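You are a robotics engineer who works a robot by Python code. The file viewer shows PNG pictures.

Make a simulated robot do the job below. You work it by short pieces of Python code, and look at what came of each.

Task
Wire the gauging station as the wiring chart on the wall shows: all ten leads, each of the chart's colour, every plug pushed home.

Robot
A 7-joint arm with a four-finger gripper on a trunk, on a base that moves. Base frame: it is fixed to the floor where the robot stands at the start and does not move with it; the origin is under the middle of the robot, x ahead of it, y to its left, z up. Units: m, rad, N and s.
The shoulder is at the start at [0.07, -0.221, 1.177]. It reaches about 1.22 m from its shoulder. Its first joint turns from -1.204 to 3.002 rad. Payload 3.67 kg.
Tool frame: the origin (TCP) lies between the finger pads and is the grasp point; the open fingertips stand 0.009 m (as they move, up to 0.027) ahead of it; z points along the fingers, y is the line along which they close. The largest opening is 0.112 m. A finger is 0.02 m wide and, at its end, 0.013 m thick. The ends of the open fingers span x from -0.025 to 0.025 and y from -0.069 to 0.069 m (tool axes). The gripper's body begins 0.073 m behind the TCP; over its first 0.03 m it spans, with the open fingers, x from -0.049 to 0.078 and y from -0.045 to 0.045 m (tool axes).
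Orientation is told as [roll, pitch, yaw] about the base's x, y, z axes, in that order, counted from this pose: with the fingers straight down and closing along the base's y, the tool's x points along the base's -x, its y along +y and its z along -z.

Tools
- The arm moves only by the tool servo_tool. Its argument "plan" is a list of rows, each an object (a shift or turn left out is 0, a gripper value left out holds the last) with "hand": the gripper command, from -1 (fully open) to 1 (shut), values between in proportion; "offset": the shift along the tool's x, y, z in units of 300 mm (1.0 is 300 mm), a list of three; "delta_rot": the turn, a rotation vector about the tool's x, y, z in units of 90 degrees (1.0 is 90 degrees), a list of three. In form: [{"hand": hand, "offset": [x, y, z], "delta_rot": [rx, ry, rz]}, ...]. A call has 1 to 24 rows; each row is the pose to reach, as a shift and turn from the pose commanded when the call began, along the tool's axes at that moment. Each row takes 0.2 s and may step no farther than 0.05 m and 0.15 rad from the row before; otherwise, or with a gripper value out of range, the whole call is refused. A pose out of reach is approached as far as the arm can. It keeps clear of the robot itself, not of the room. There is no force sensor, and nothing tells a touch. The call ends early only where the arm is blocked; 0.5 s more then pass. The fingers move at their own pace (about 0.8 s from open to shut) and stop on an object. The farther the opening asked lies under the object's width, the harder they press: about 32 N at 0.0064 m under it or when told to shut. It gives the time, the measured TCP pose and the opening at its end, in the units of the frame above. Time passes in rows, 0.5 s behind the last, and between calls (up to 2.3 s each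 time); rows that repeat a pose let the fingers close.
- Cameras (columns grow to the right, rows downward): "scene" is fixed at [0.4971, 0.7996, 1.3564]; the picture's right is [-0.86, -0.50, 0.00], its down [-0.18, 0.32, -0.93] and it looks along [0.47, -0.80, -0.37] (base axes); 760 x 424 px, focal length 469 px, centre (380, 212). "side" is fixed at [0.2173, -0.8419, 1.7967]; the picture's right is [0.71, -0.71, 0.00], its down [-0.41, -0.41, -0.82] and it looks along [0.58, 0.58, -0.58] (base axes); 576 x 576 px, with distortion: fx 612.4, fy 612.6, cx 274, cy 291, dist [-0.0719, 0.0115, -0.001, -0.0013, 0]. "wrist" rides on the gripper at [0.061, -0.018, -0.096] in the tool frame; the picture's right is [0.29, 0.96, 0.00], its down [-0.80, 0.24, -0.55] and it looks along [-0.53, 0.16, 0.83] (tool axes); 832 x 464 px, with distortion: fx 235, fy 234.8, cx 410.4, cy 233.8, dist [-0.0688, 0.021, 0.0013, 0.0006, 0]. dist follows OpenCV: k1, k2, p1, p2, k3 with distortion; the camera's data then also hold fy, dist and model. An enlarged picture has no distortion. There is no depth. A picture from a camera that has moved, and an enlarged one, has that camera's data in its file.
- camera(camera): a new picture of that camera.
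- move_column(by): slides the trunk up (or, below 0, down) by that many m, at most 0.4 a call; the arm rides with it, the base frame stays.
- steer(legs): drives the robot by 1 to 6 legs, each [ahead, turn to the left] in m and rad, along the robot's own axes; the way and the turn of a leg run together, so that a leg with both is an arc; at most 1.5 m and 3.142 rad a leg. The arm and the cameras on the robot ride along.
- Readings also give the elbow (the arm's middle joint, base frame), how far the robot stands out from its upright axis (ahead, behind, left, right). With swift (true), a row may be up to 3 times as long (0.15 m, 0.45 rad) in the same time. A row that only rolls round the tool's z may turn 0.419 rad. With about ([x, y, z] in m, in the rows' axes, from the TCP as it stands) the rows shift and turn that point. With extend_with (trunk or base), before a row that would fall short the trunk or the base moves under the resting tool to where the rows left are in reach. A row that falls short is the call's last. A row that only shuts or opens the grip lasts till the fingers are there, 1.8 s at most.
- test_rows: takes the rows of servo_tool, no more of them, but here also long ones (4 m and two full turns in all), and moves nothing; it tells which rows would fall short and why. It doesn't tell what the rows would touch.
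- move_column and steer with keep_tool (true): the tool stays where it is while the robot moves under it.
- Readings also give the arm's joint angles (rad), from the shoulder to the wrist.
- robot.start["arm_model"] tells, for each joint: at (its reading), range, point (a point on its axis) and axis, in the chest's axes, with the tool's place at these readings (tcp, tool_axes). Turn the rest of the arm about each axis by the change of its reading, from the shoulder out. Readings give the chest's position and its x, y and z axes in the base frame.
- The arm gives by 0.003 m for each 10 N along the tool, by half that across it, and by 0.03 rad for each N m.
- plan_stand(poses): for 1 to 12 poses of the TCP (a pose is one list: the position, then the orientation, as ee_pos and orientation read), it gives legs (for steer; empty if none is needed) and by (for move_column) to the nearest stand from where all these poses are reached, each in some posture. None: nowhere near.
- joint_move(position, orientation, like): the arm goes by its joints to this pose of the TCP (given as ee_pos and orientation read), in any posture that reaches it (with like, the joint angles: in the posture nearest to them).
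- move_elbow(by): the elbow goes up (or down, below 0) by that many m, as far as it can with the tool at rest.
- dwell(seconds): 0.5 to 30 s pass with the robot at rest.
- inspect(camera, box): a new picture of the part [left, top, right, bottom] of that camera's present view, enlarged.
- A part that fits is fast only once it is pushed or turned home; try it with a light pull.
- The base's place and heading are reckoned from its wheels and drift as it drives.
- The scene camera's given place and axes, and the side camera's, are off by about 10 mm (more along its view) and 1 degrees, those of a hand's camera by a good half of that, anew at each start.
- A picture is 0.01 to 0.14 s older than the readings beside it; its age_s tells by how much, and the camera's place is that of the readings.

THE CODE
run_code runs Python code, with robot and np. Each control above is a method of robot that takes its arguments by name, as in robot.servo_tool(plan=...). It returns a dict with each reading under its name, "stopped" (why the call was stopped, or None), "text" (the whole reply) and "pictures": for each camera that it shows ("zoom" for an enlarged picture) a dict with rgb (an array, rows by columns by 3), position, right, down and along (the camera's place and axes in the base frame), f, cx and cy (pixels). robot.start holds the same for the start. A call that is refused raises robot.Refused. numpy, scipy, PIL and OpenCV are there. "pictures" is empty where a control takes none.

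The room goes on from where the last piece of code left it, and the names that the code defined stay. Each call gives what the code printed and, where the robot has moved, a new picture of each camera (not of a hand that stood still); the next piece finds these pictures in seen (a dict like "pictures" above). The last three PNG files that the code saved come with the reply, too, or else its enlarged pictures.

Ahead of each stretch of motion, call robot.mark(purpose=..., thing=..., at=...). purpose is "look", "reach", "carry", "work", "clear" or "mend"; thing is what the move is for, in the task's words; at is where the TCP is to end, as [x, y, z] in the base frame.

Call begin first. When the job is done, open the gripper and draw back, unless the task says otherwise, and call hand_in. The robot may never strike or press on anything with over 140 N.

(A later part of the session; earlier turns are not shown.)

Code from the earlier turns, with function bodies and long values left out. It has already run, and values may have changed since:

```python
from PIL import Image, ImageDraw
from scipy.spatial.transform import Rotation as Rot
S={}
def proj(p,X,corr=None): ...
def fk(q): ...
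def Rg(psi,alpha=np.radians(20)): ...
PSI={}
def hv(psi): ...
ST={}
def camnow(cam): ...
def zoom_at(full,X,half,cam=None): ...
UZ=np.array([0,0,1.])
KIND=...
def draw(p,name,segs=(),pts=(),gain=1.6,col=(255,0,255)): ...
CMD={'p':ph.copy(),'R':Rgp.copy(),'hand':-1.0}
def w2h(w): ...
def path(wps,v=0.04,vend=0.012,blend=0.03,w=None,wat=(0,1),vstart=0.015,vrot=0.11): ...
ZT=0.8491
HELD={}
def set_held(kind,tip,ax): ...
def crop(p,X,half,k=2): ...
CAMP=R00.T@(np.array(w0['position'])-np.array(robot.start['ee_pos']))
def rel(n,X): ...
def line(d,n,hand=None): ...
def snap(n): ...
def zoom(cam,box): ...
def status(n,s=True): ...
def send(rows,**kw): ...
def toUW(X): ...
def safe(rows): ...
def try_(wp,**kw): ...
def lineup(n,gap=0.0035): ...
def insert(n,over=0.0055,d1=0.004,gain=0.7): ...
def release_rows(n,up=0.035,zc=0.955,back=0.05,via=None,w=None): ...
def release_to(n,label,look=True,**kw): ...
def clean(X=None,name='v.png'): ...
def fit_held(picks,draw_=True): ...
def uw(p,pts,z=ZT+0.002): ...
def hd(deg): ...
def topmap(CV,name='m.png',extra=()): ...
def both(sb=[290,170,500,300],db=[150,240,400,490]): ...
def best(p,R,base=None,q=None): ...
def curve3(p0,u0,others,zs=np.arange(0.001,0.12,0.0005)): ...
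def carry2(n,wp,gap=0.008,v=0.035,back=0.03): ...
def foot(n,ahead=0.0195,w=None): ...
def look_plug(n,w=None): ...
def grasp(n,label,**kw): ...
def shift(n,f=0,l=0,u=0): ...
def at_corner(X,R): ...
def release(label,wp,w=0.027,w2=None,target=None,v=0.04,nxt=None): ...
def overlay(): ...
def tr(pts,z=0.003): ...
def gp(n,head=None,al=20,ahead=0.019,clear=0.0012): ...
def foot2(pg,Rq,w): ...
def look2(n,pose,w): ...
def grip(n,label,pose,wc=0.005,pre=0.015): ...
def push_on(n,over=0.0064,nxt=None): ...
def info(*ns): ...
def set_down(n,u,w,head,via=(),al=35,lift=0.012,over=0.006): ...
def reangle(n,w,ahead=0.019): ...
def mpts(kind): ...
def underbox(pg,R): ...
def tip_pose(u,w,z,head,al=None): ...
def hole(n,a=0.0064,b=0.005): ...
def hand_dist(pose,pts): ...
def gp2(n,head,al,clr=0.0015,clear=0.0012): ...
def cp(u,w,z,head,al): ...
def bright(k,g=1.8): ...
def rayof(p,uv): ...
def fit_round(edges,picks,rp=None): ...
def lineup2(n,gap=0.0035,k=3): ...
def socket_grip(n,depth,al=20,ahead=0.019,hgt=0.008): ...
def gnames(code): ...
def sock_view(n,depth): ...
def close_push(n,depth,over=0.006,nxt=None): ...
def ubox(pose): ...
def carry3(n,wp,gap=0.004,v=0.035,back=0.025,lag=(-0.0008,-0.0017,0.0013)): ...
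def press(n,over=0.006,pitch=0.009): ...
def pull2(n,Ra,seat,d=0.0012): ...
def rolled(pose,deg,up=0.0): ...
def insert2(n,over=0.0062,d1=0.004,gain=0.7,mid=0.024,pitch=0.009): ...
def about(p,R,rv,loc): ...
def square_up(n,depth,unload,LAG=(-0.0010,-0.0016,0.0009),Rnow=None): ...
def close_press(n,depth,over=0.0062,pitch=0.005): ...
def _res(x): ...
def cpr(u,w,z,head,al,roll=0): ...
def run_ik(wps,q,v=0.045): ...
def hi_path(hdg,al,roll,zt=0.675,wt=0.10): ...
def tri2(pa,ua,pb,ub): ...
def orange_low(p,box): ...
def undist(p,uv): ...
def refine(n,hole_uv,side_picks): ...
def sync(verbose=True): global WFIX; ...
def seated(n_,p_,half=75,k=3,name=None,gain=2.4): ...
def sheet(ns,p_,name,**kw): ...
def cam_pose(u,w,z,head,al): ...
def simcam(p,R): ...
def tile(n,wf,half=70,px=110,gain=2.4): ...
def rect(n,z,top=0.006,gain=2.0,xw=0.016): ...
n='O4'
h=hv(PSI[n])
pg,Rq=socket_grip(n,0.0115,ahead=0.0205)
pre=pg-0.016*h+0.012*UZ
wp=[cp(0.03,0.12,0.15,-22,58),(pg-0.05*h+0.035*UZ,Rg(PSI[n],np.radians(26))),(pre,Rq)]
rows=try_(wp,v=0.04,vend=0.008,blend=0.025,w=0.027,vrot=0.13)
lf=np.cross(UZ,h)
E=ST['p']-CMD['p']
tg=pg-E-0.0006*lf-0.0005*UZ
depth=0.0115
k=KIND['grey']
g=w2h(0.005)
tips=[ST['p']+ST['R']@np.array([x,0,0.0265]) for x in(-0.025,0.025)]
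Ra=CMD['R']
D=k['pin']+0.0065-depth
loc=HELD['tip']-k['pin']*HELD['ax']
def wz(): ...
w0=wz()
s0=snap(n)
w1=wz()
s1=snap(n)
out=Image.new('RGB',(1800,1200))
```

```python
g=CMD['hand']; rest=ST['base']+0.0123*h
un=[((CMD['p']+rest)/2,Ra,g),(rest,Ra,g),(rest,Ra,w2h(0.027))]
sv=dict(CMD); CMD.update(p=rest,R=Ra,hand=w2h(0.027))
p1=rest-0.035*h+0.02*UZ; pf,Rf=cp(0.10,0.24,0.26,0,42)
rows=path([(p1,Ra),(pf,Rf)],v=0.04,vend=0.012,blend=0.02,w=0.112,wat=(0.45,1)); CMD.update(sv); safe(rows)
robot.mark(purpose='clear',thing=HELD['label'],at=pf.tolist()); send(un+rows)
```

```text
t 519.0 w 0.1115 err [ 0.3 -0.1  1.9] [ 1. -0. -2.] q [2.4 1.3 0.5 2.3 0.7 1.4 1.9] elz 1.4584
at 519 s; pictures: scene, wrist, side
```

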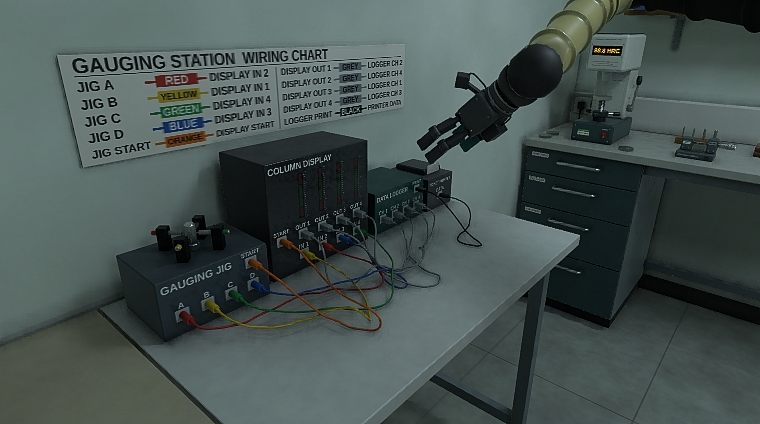

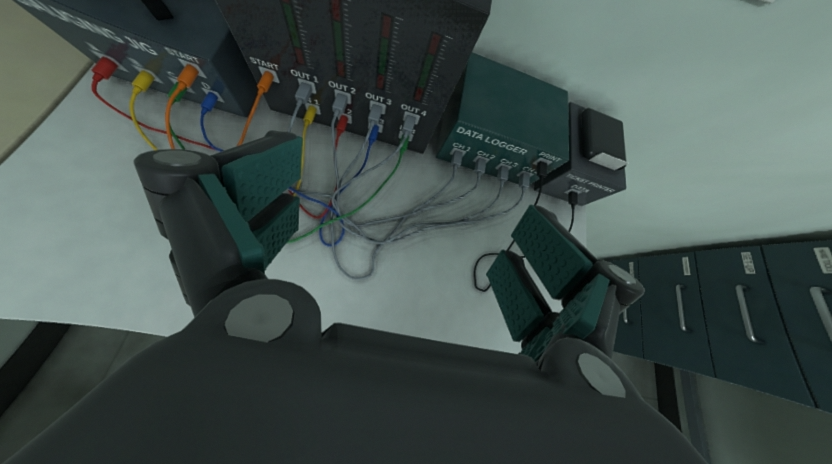

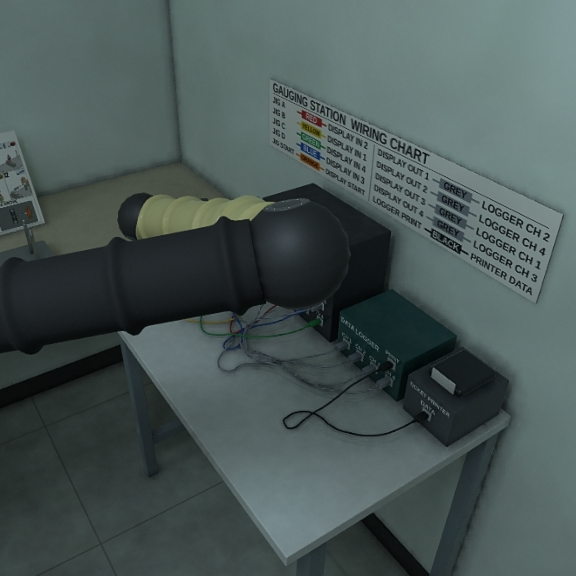

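```python
def big(z,name,gain,k=2):
    Image.fromarray(np.clip(z['rgb'].astype(float)*gain,0,255).astype(np.uint8)).resize((z['rgb'].shape[1]*k,z['rgb'].shape[0]*k),Image.LANCZOS).save(name)
a=zoom('wrist',[270,80,570,290]); big(a,'a.png',1.9)
b=zoom('wrist',[280,165,440,285]); big(b,'b.png',1.9)
c=zoom('scene',[280,190,470,310]); big(c,'c.png',2.2)
print(a['rgb'].shape,b['rgb'].shape,c['rgb'].shape)
```

```text
(461, 832, 3) (461, 832, 3) (424, 760, 3)
at 519 s; pictures: a.png, b.png, c.png
```

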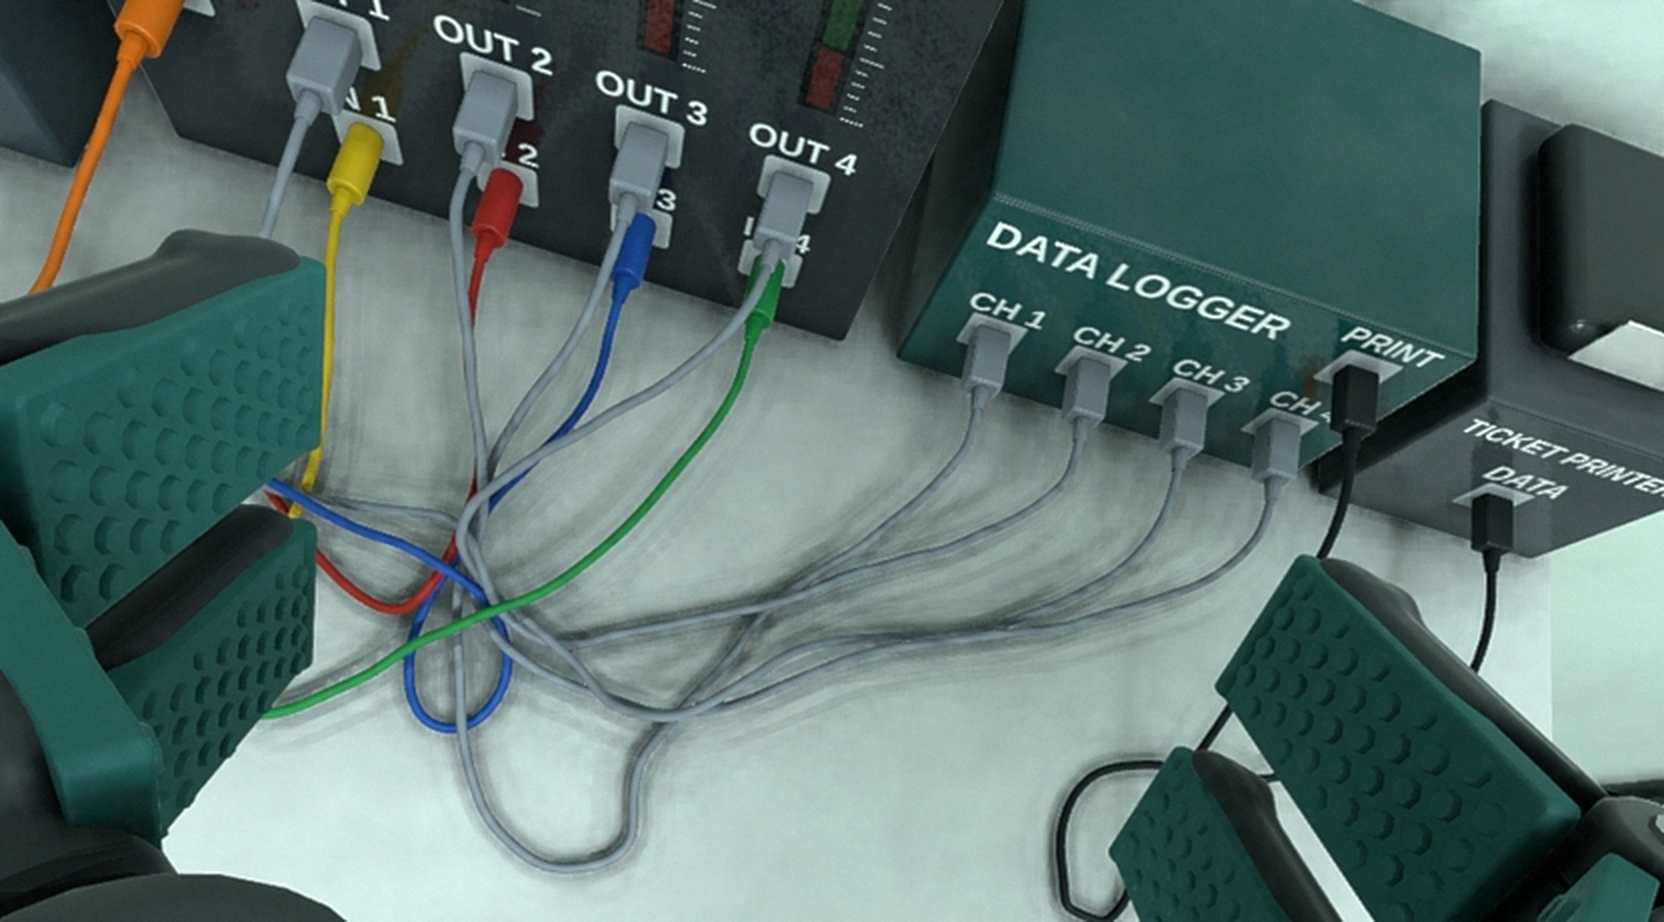

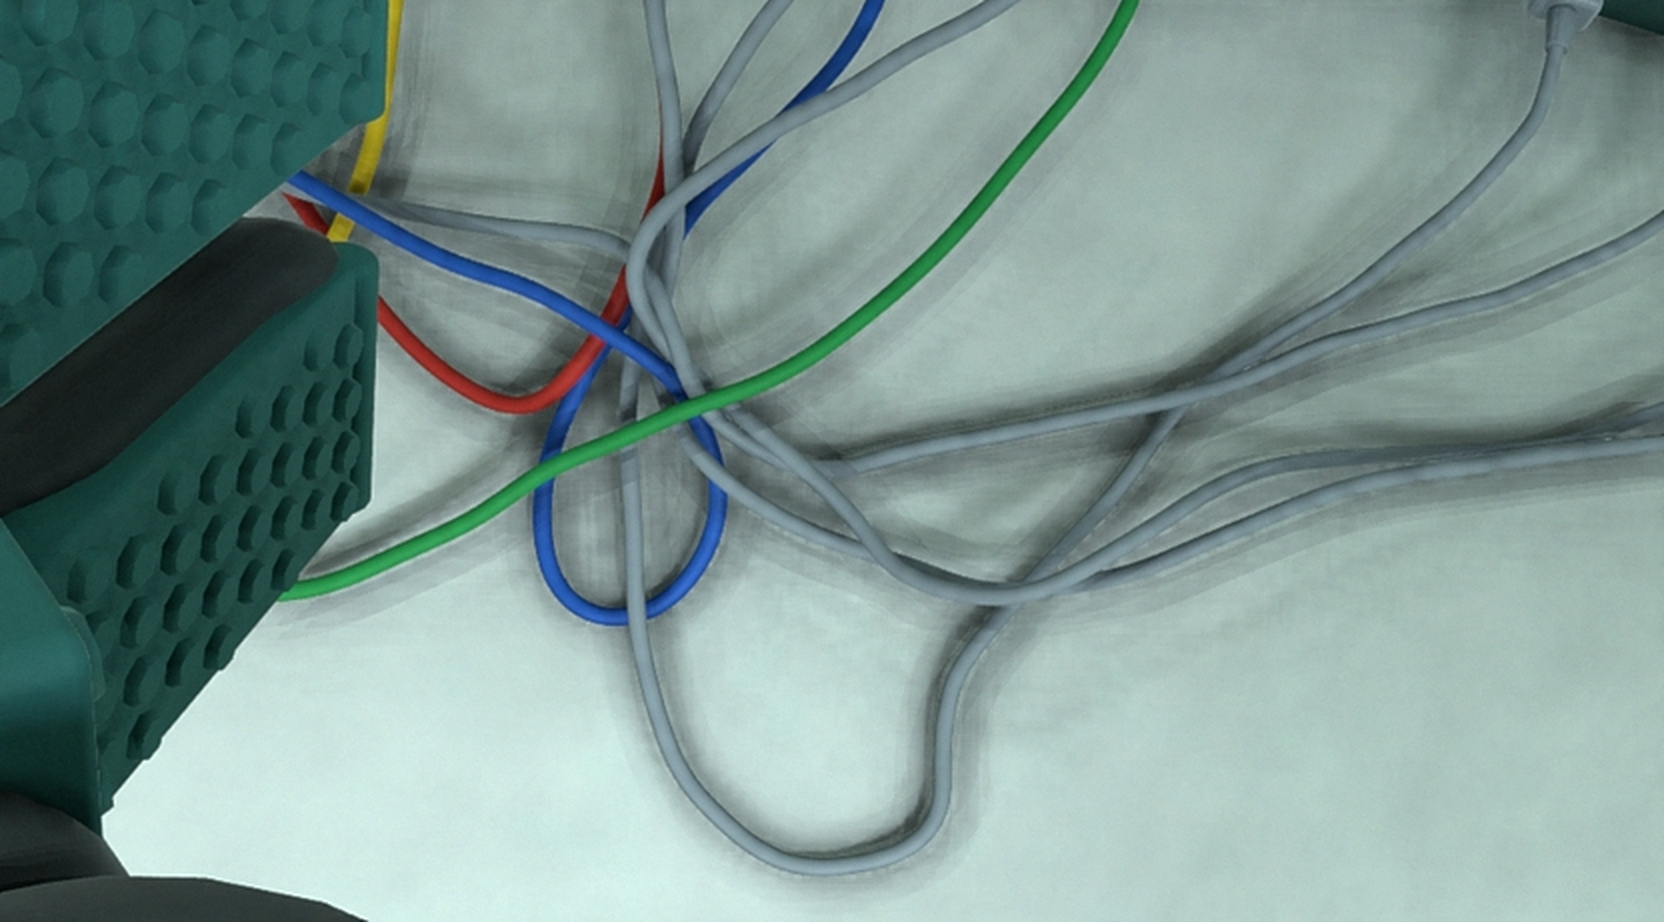

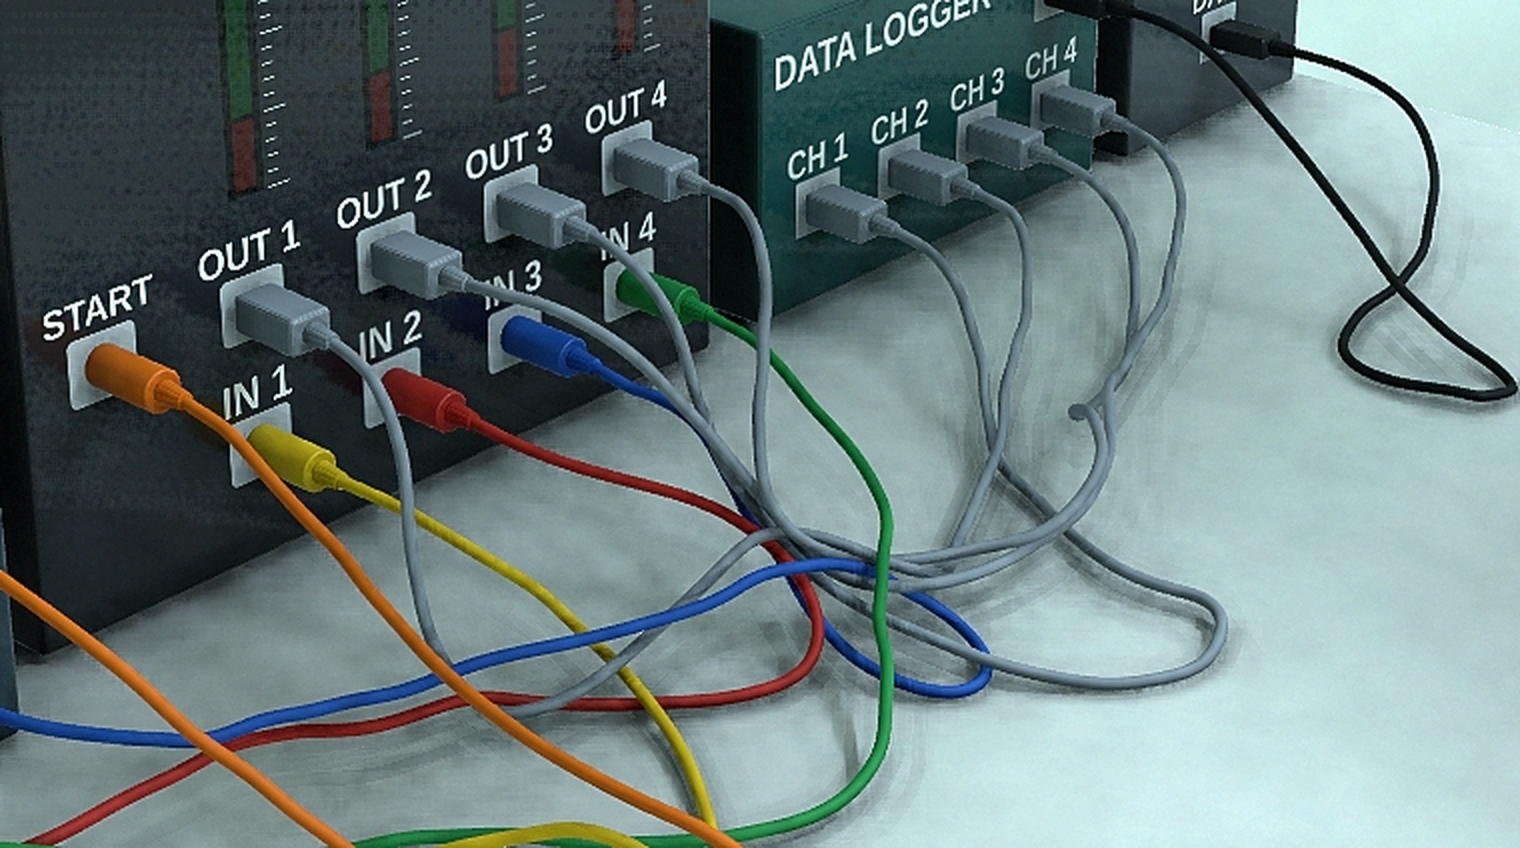

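```python
b=zoom('wrist',[305,175,385,255]); big(b,'a.png',2.0)
c=zoom('scene',[325,235,445,300]); big(c,'b.png',2.4)
ch=zoom('scene',[45,35,415,175]); big(ch,'c.png',1.6)
```

```text
at 519 s; pictures: a.png, b.png, c.png
```

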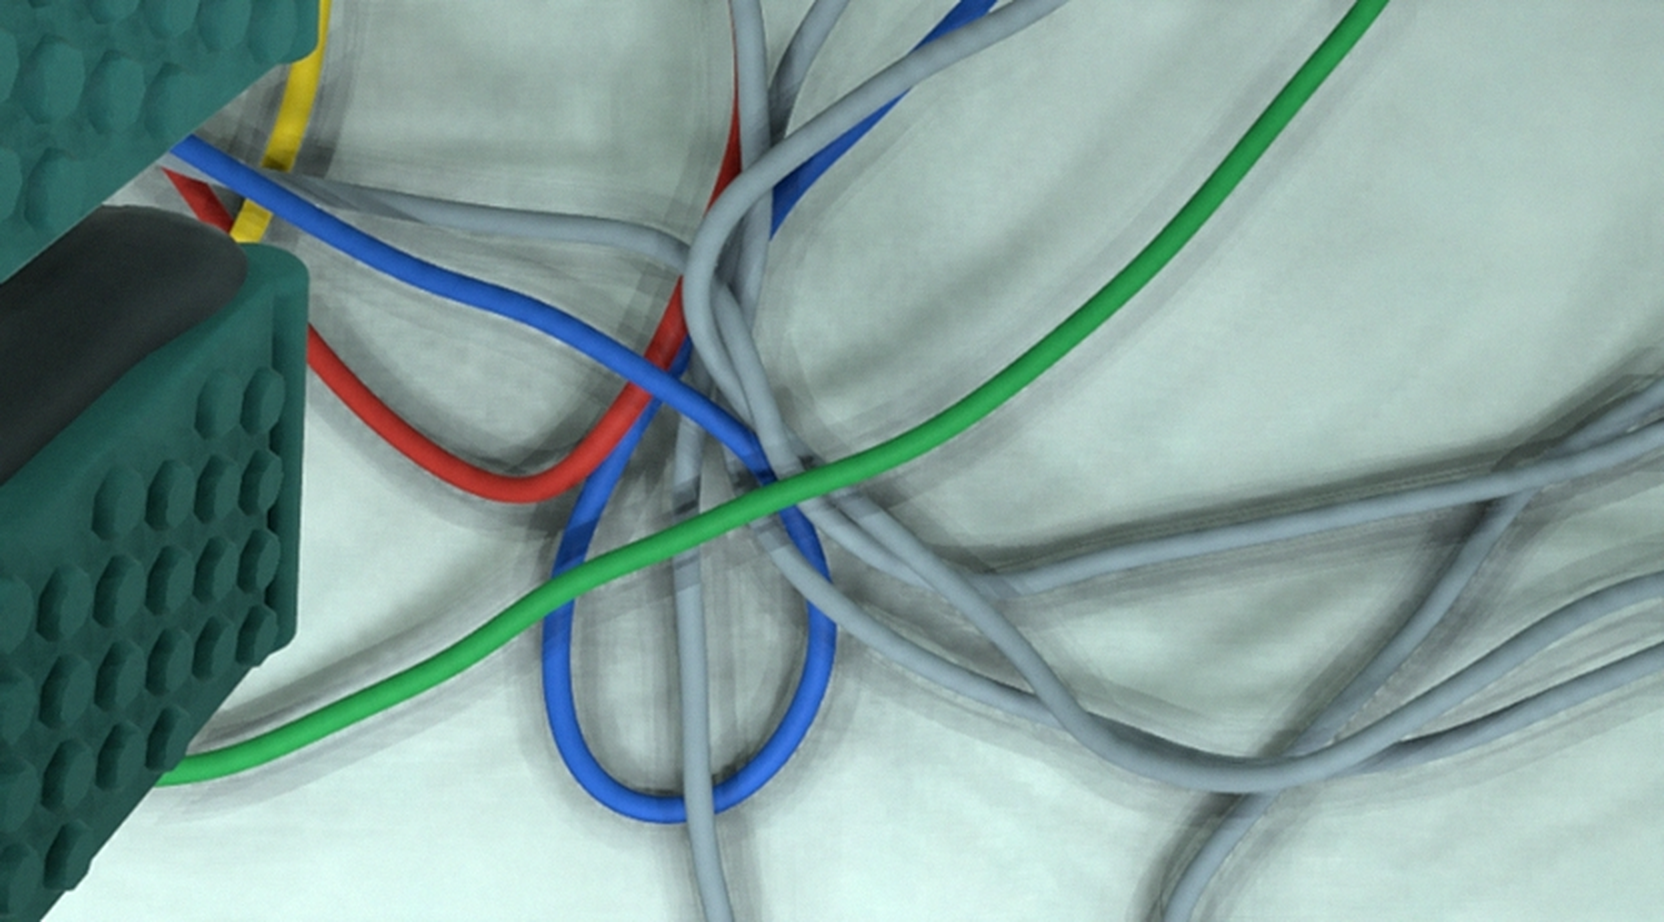

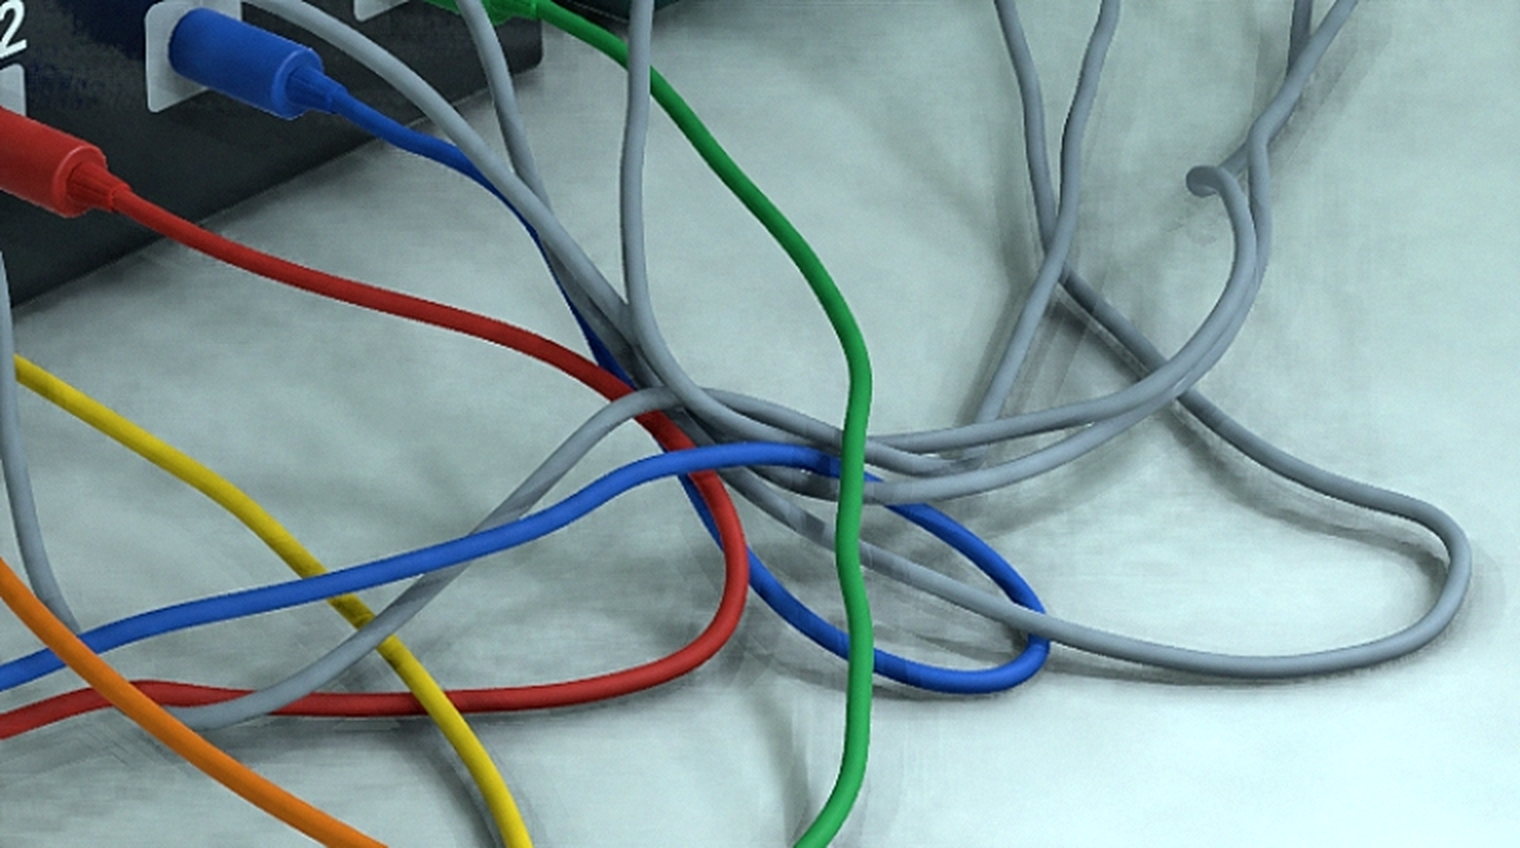

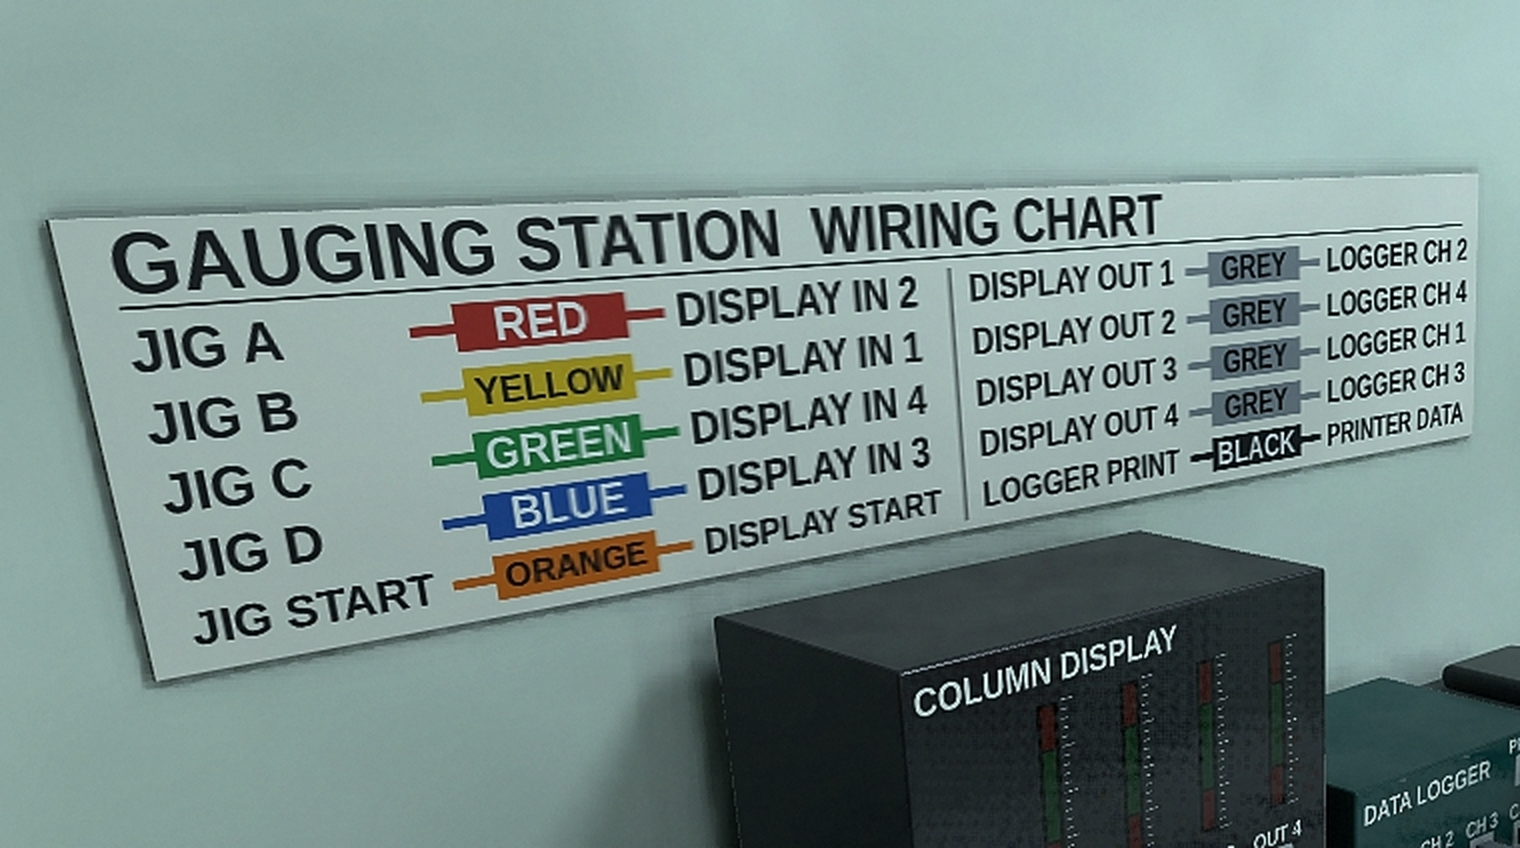

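```python
sc=camnow('scene')
sheet(['O1','O2','O3','O4','C1','C2','C3','C4','LP','PD'],sc,'a.png',gain=3.0)
sheet(['JA','JB','JC','JD','JS','DS','I1','I2','I3','I4'],sc,'b.png',gain=2.8)
```

```text
at 519 s; pictures: a.png, b.png
```

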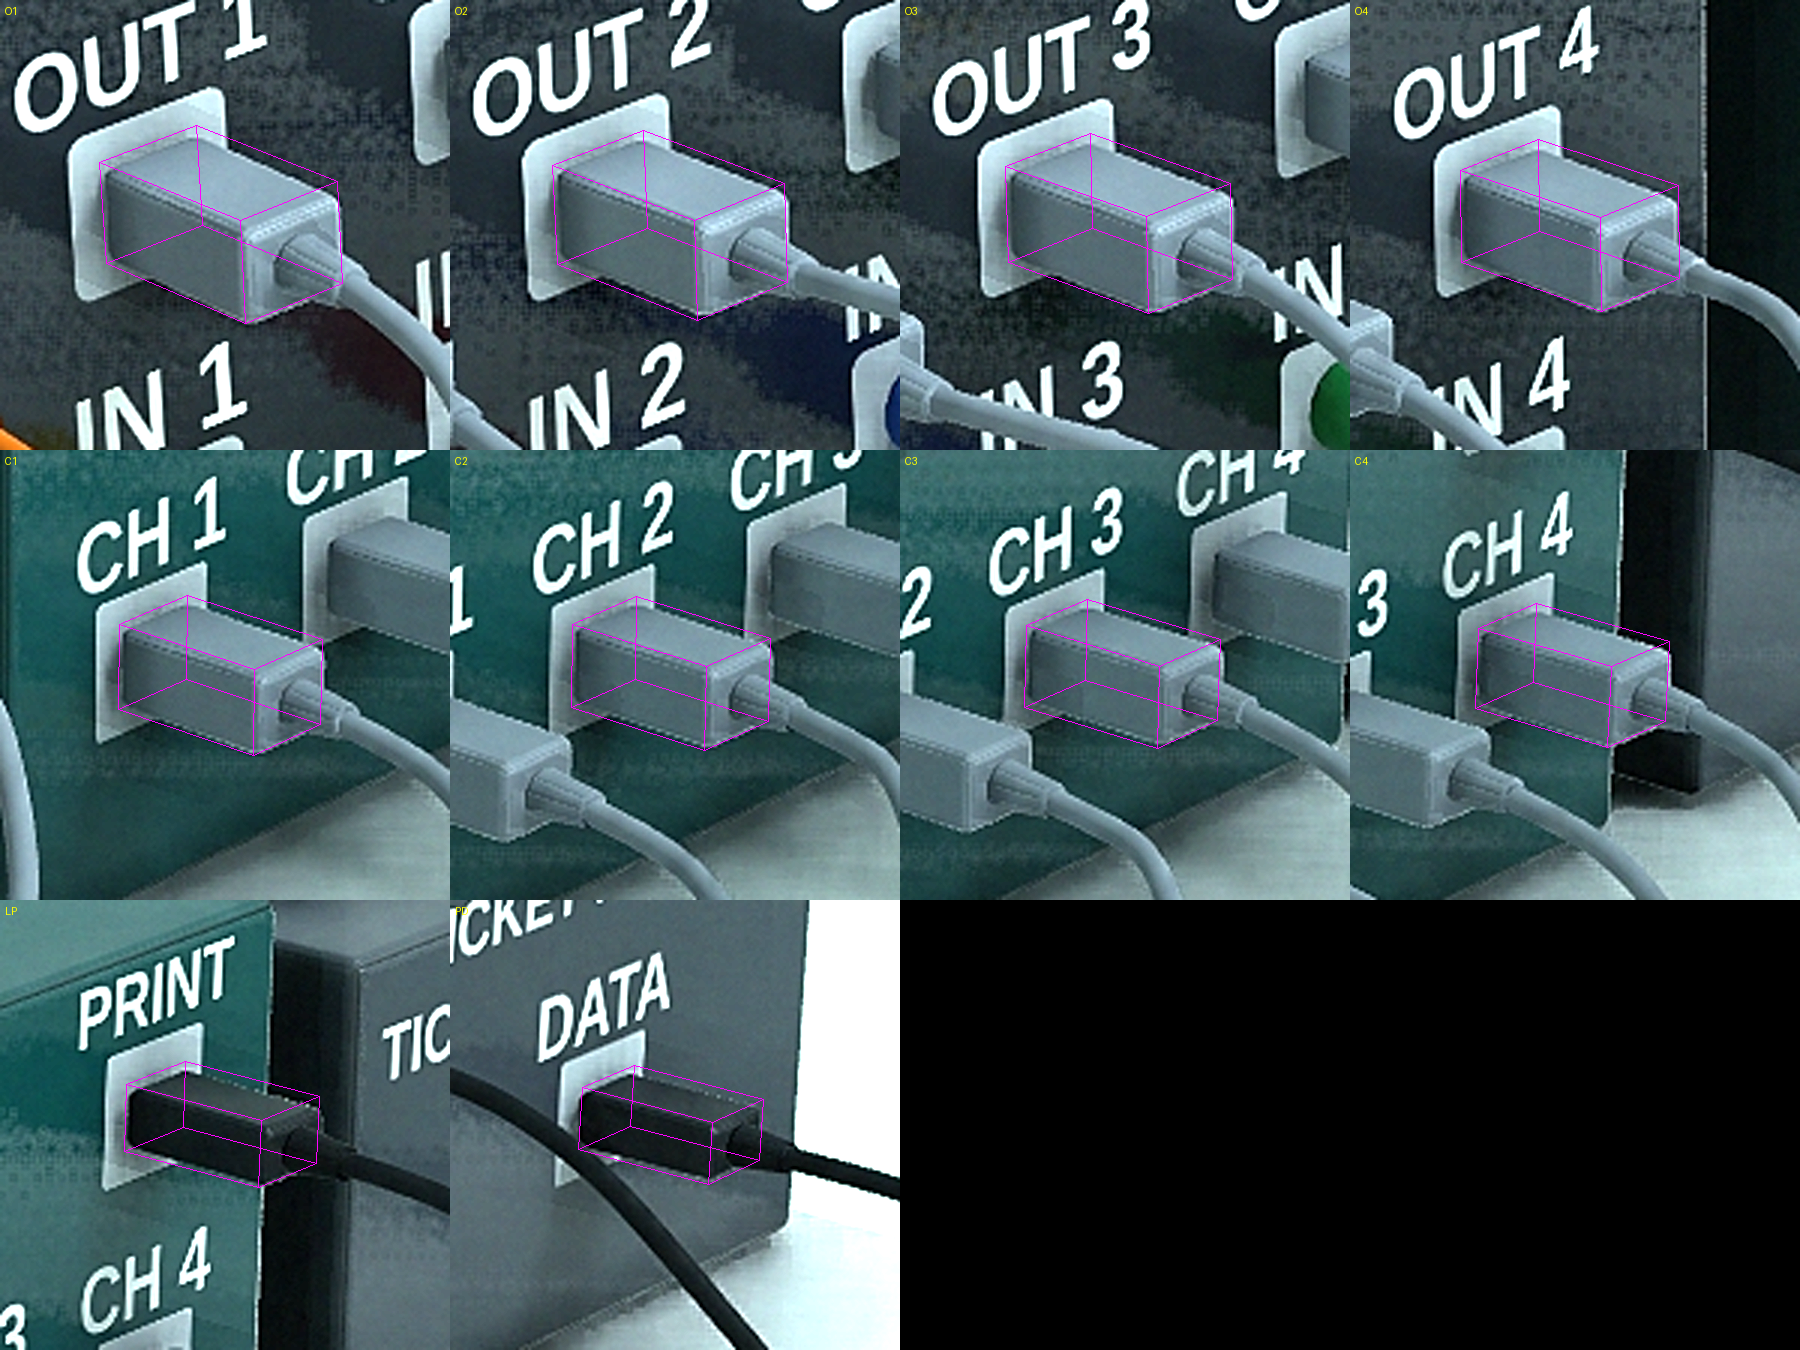

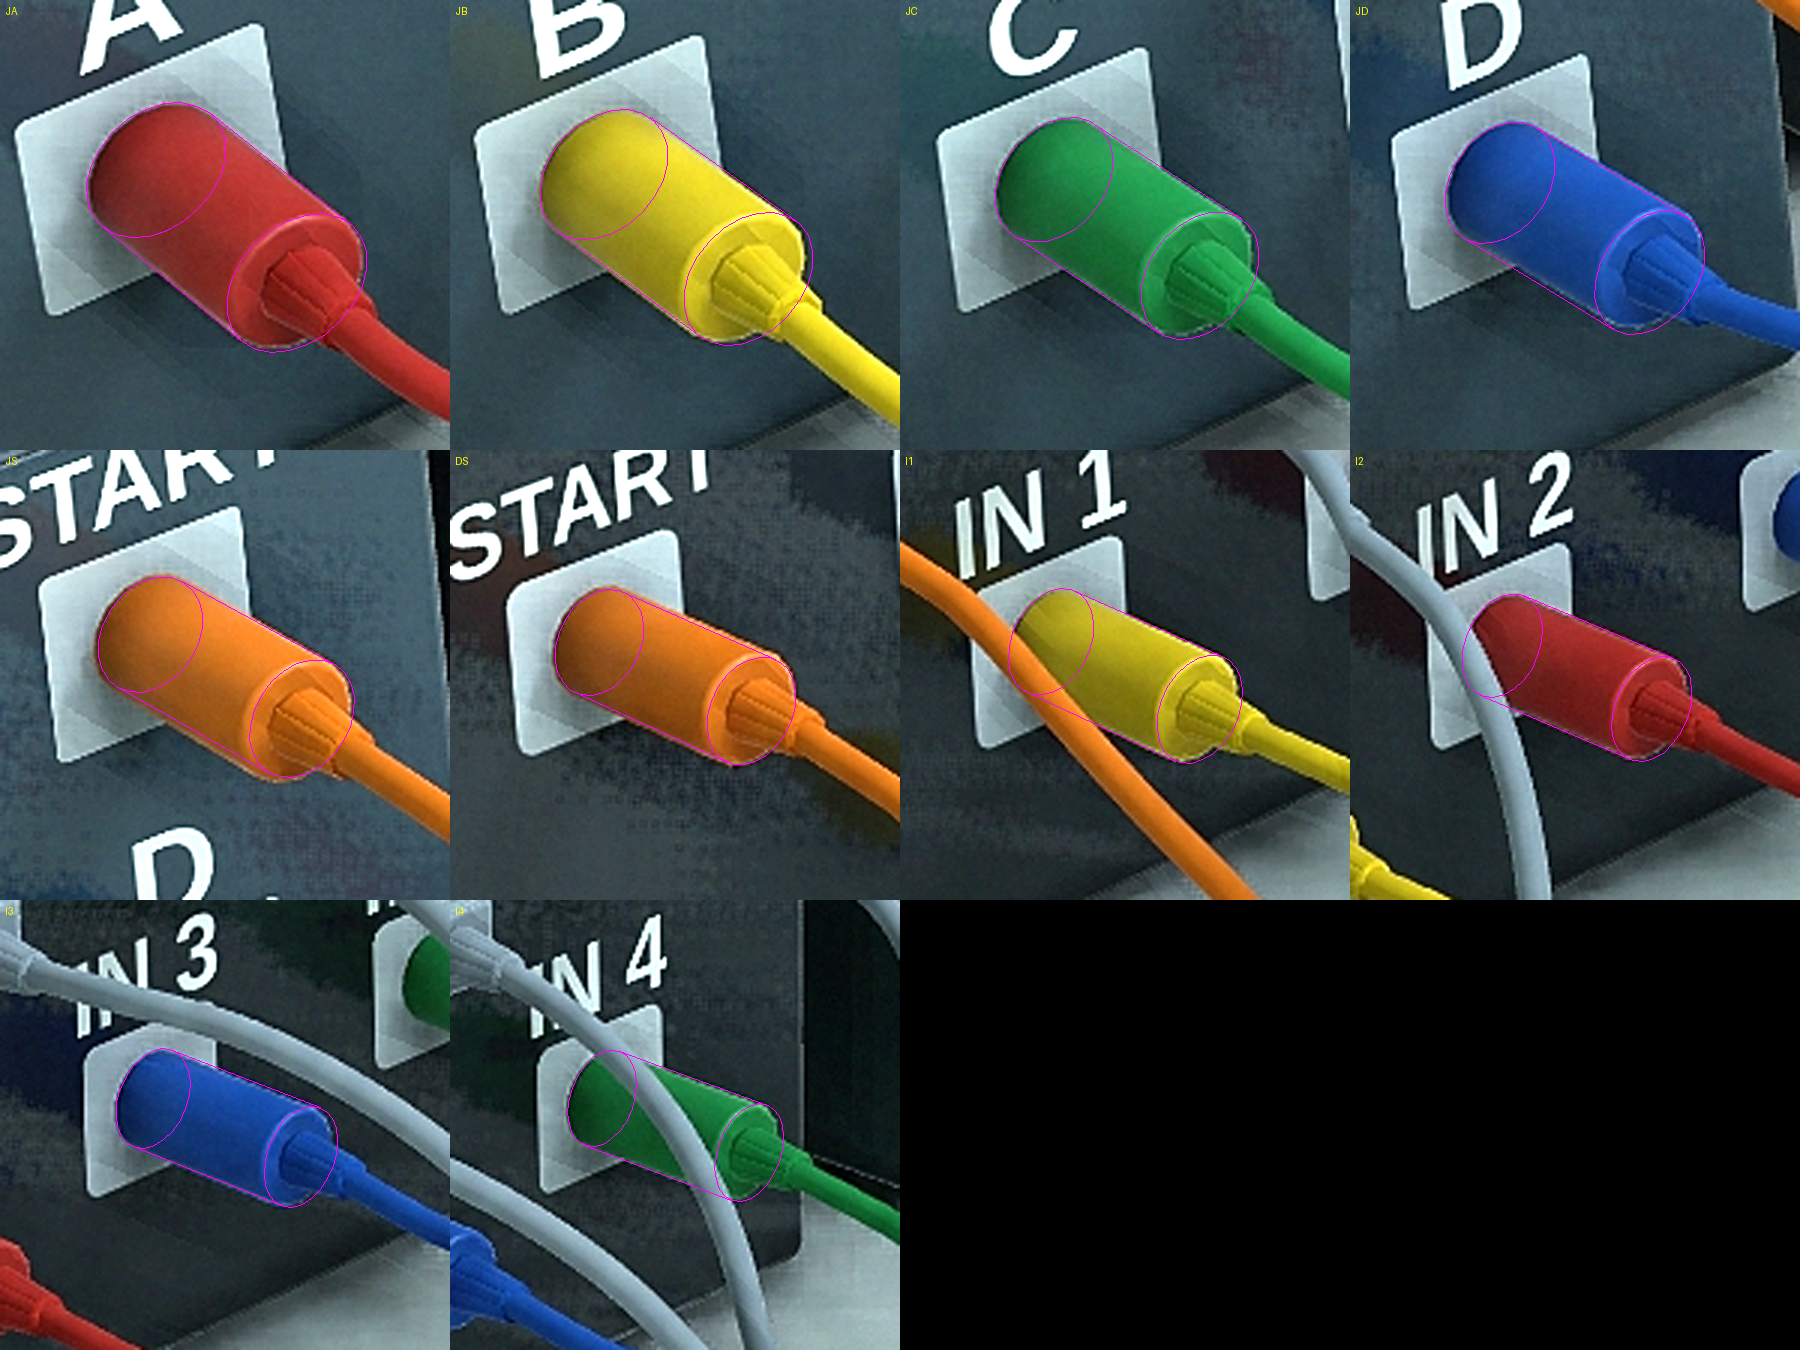

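```python
wf=camnow('wrist'); sd=camnow('side')
def ray(z,u,v):
    d=z['along']+(u-z['cx'])/z['f']*z['right']+(v-z['cy'])/z['f']*z['down']; return z['position'],d/np.linalg.norm(d)
o,d=ray(b,800/2,480/2); X=o+d*(ZT+0.01-o[2])/d[2]; print(X,toUW(X))
def avg(full,X,half,N=6):
    zs=[zoom_at(full,X,half) for _ in range(N)]; z=dict(zs[0]); z['rgb']=np.mean([q['rgb'] for q in zs],0); return z
def show(z,X,px,name,size=1100):
    u,v=proj(z,X); a=z['rgb'][max(0,int(v-px*0.8)):int(v+px*0.8),max(0,int(u-px)):int(u+px)]
    lo,hi=np.percentile(a.mean(2),[2,99]); a=np.clip((a-lo*0.8)/(hi-lo*0.8),0,1)
    Image.fromarray((a*255).astype(np.uint8)).resize((size,int(size*a.shape[0]/a.shape[1])),Image.BICUBIC).save(name)
ZW=avg(wf,X,55); ZS=avg(sc,X,55); ZD=avg(sd,X,44)
show(ZW,X,130,'a.png',1400); show(ZS,X,130,'b.png',1400); show(ZD,X,150,'c.png',1400)
```

```text
[0.9469 0.0009 0.8591] [0.1734 0.1627 0.8591]
at 519 s; pictures: a.png, b.png, c.png
```

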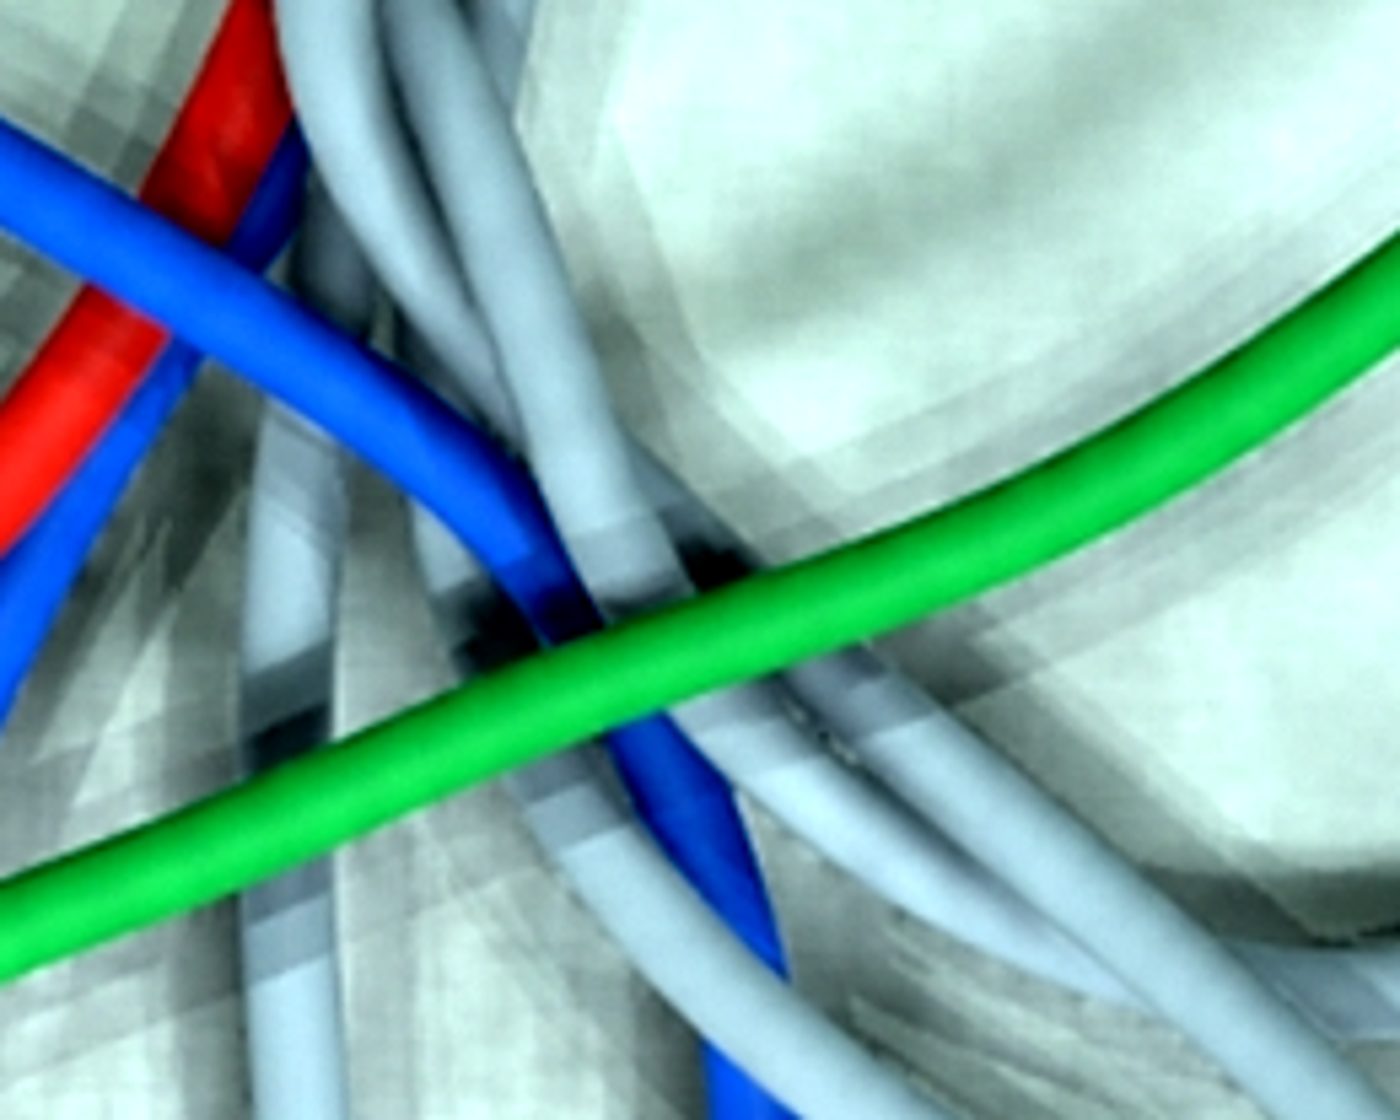

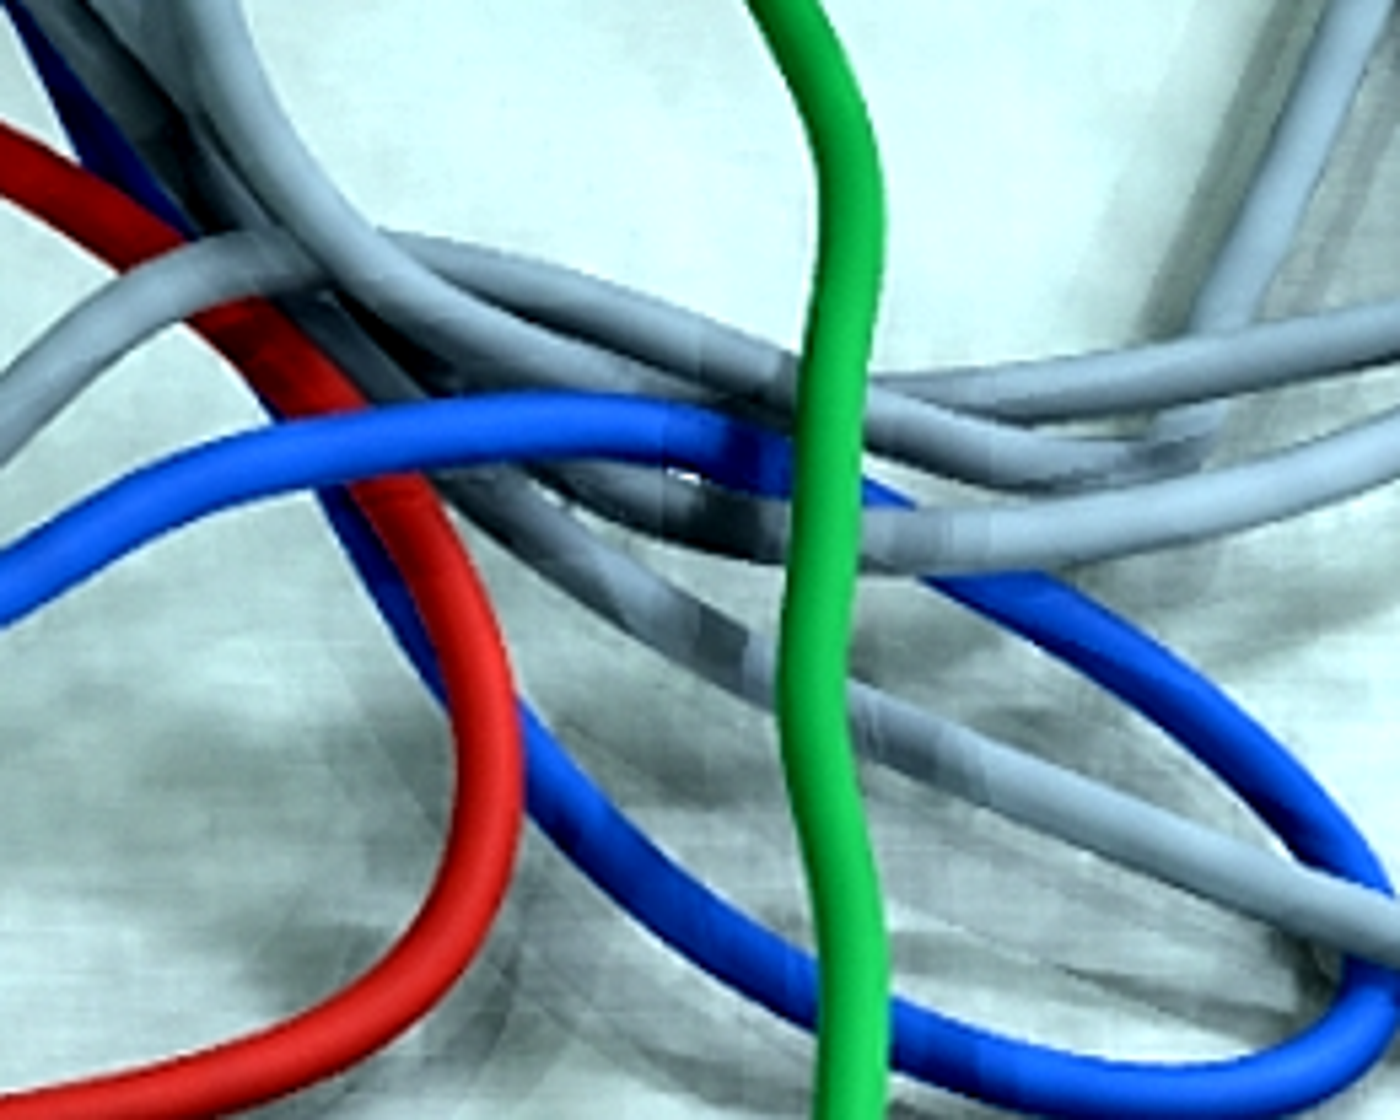

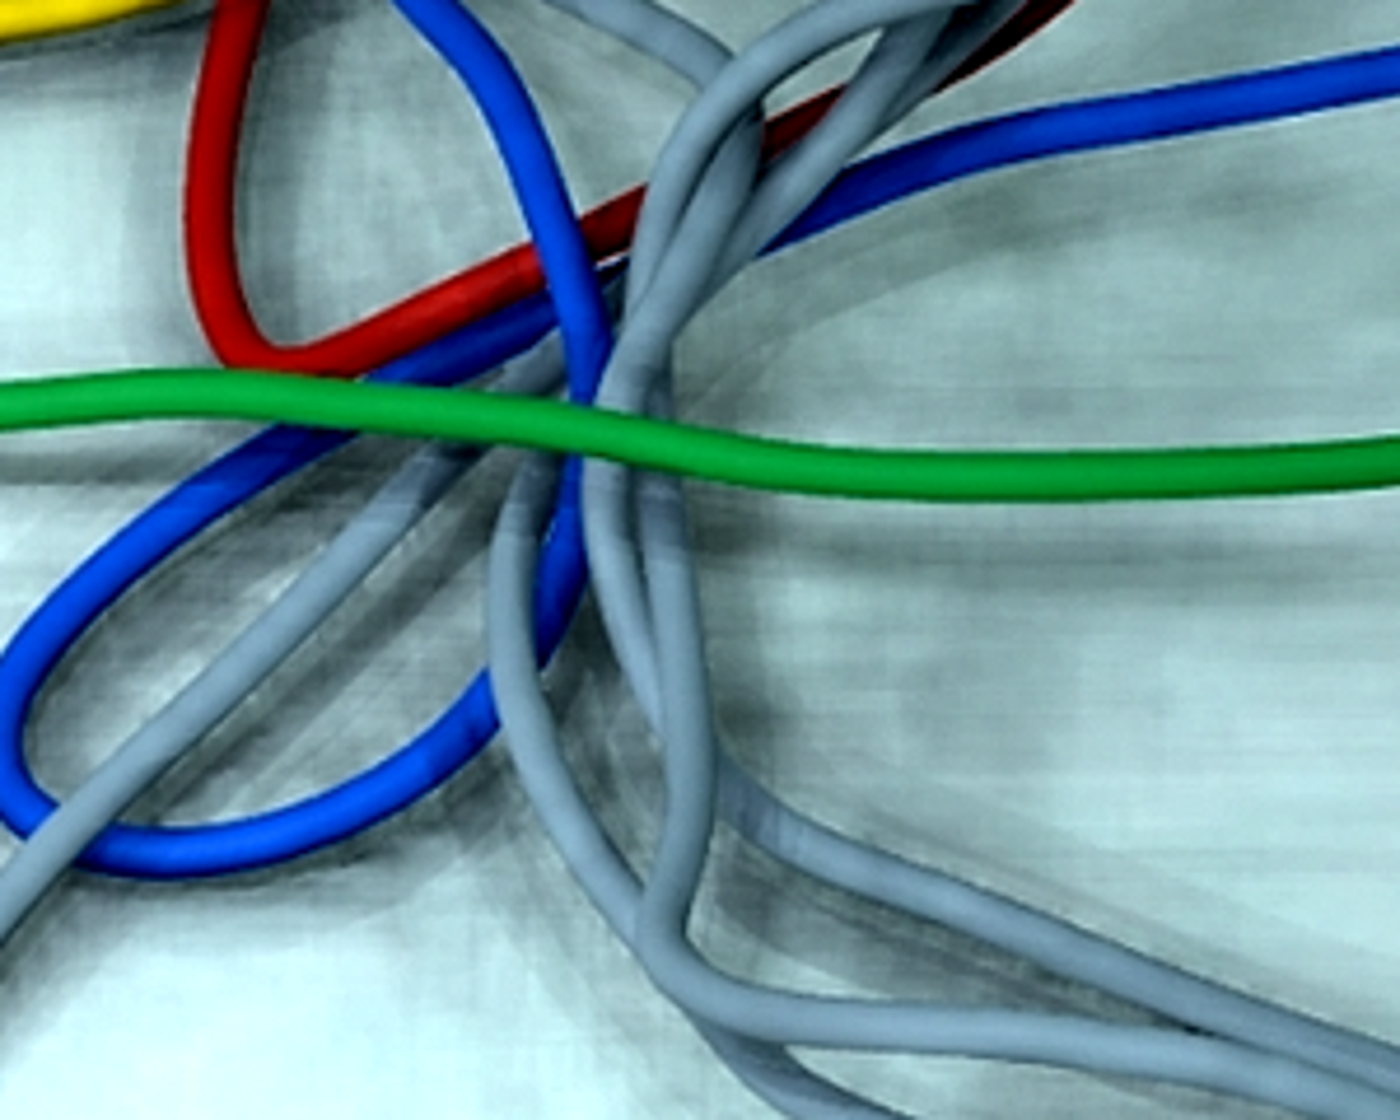

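Request:
hand_in()

```text
Handed in.
```

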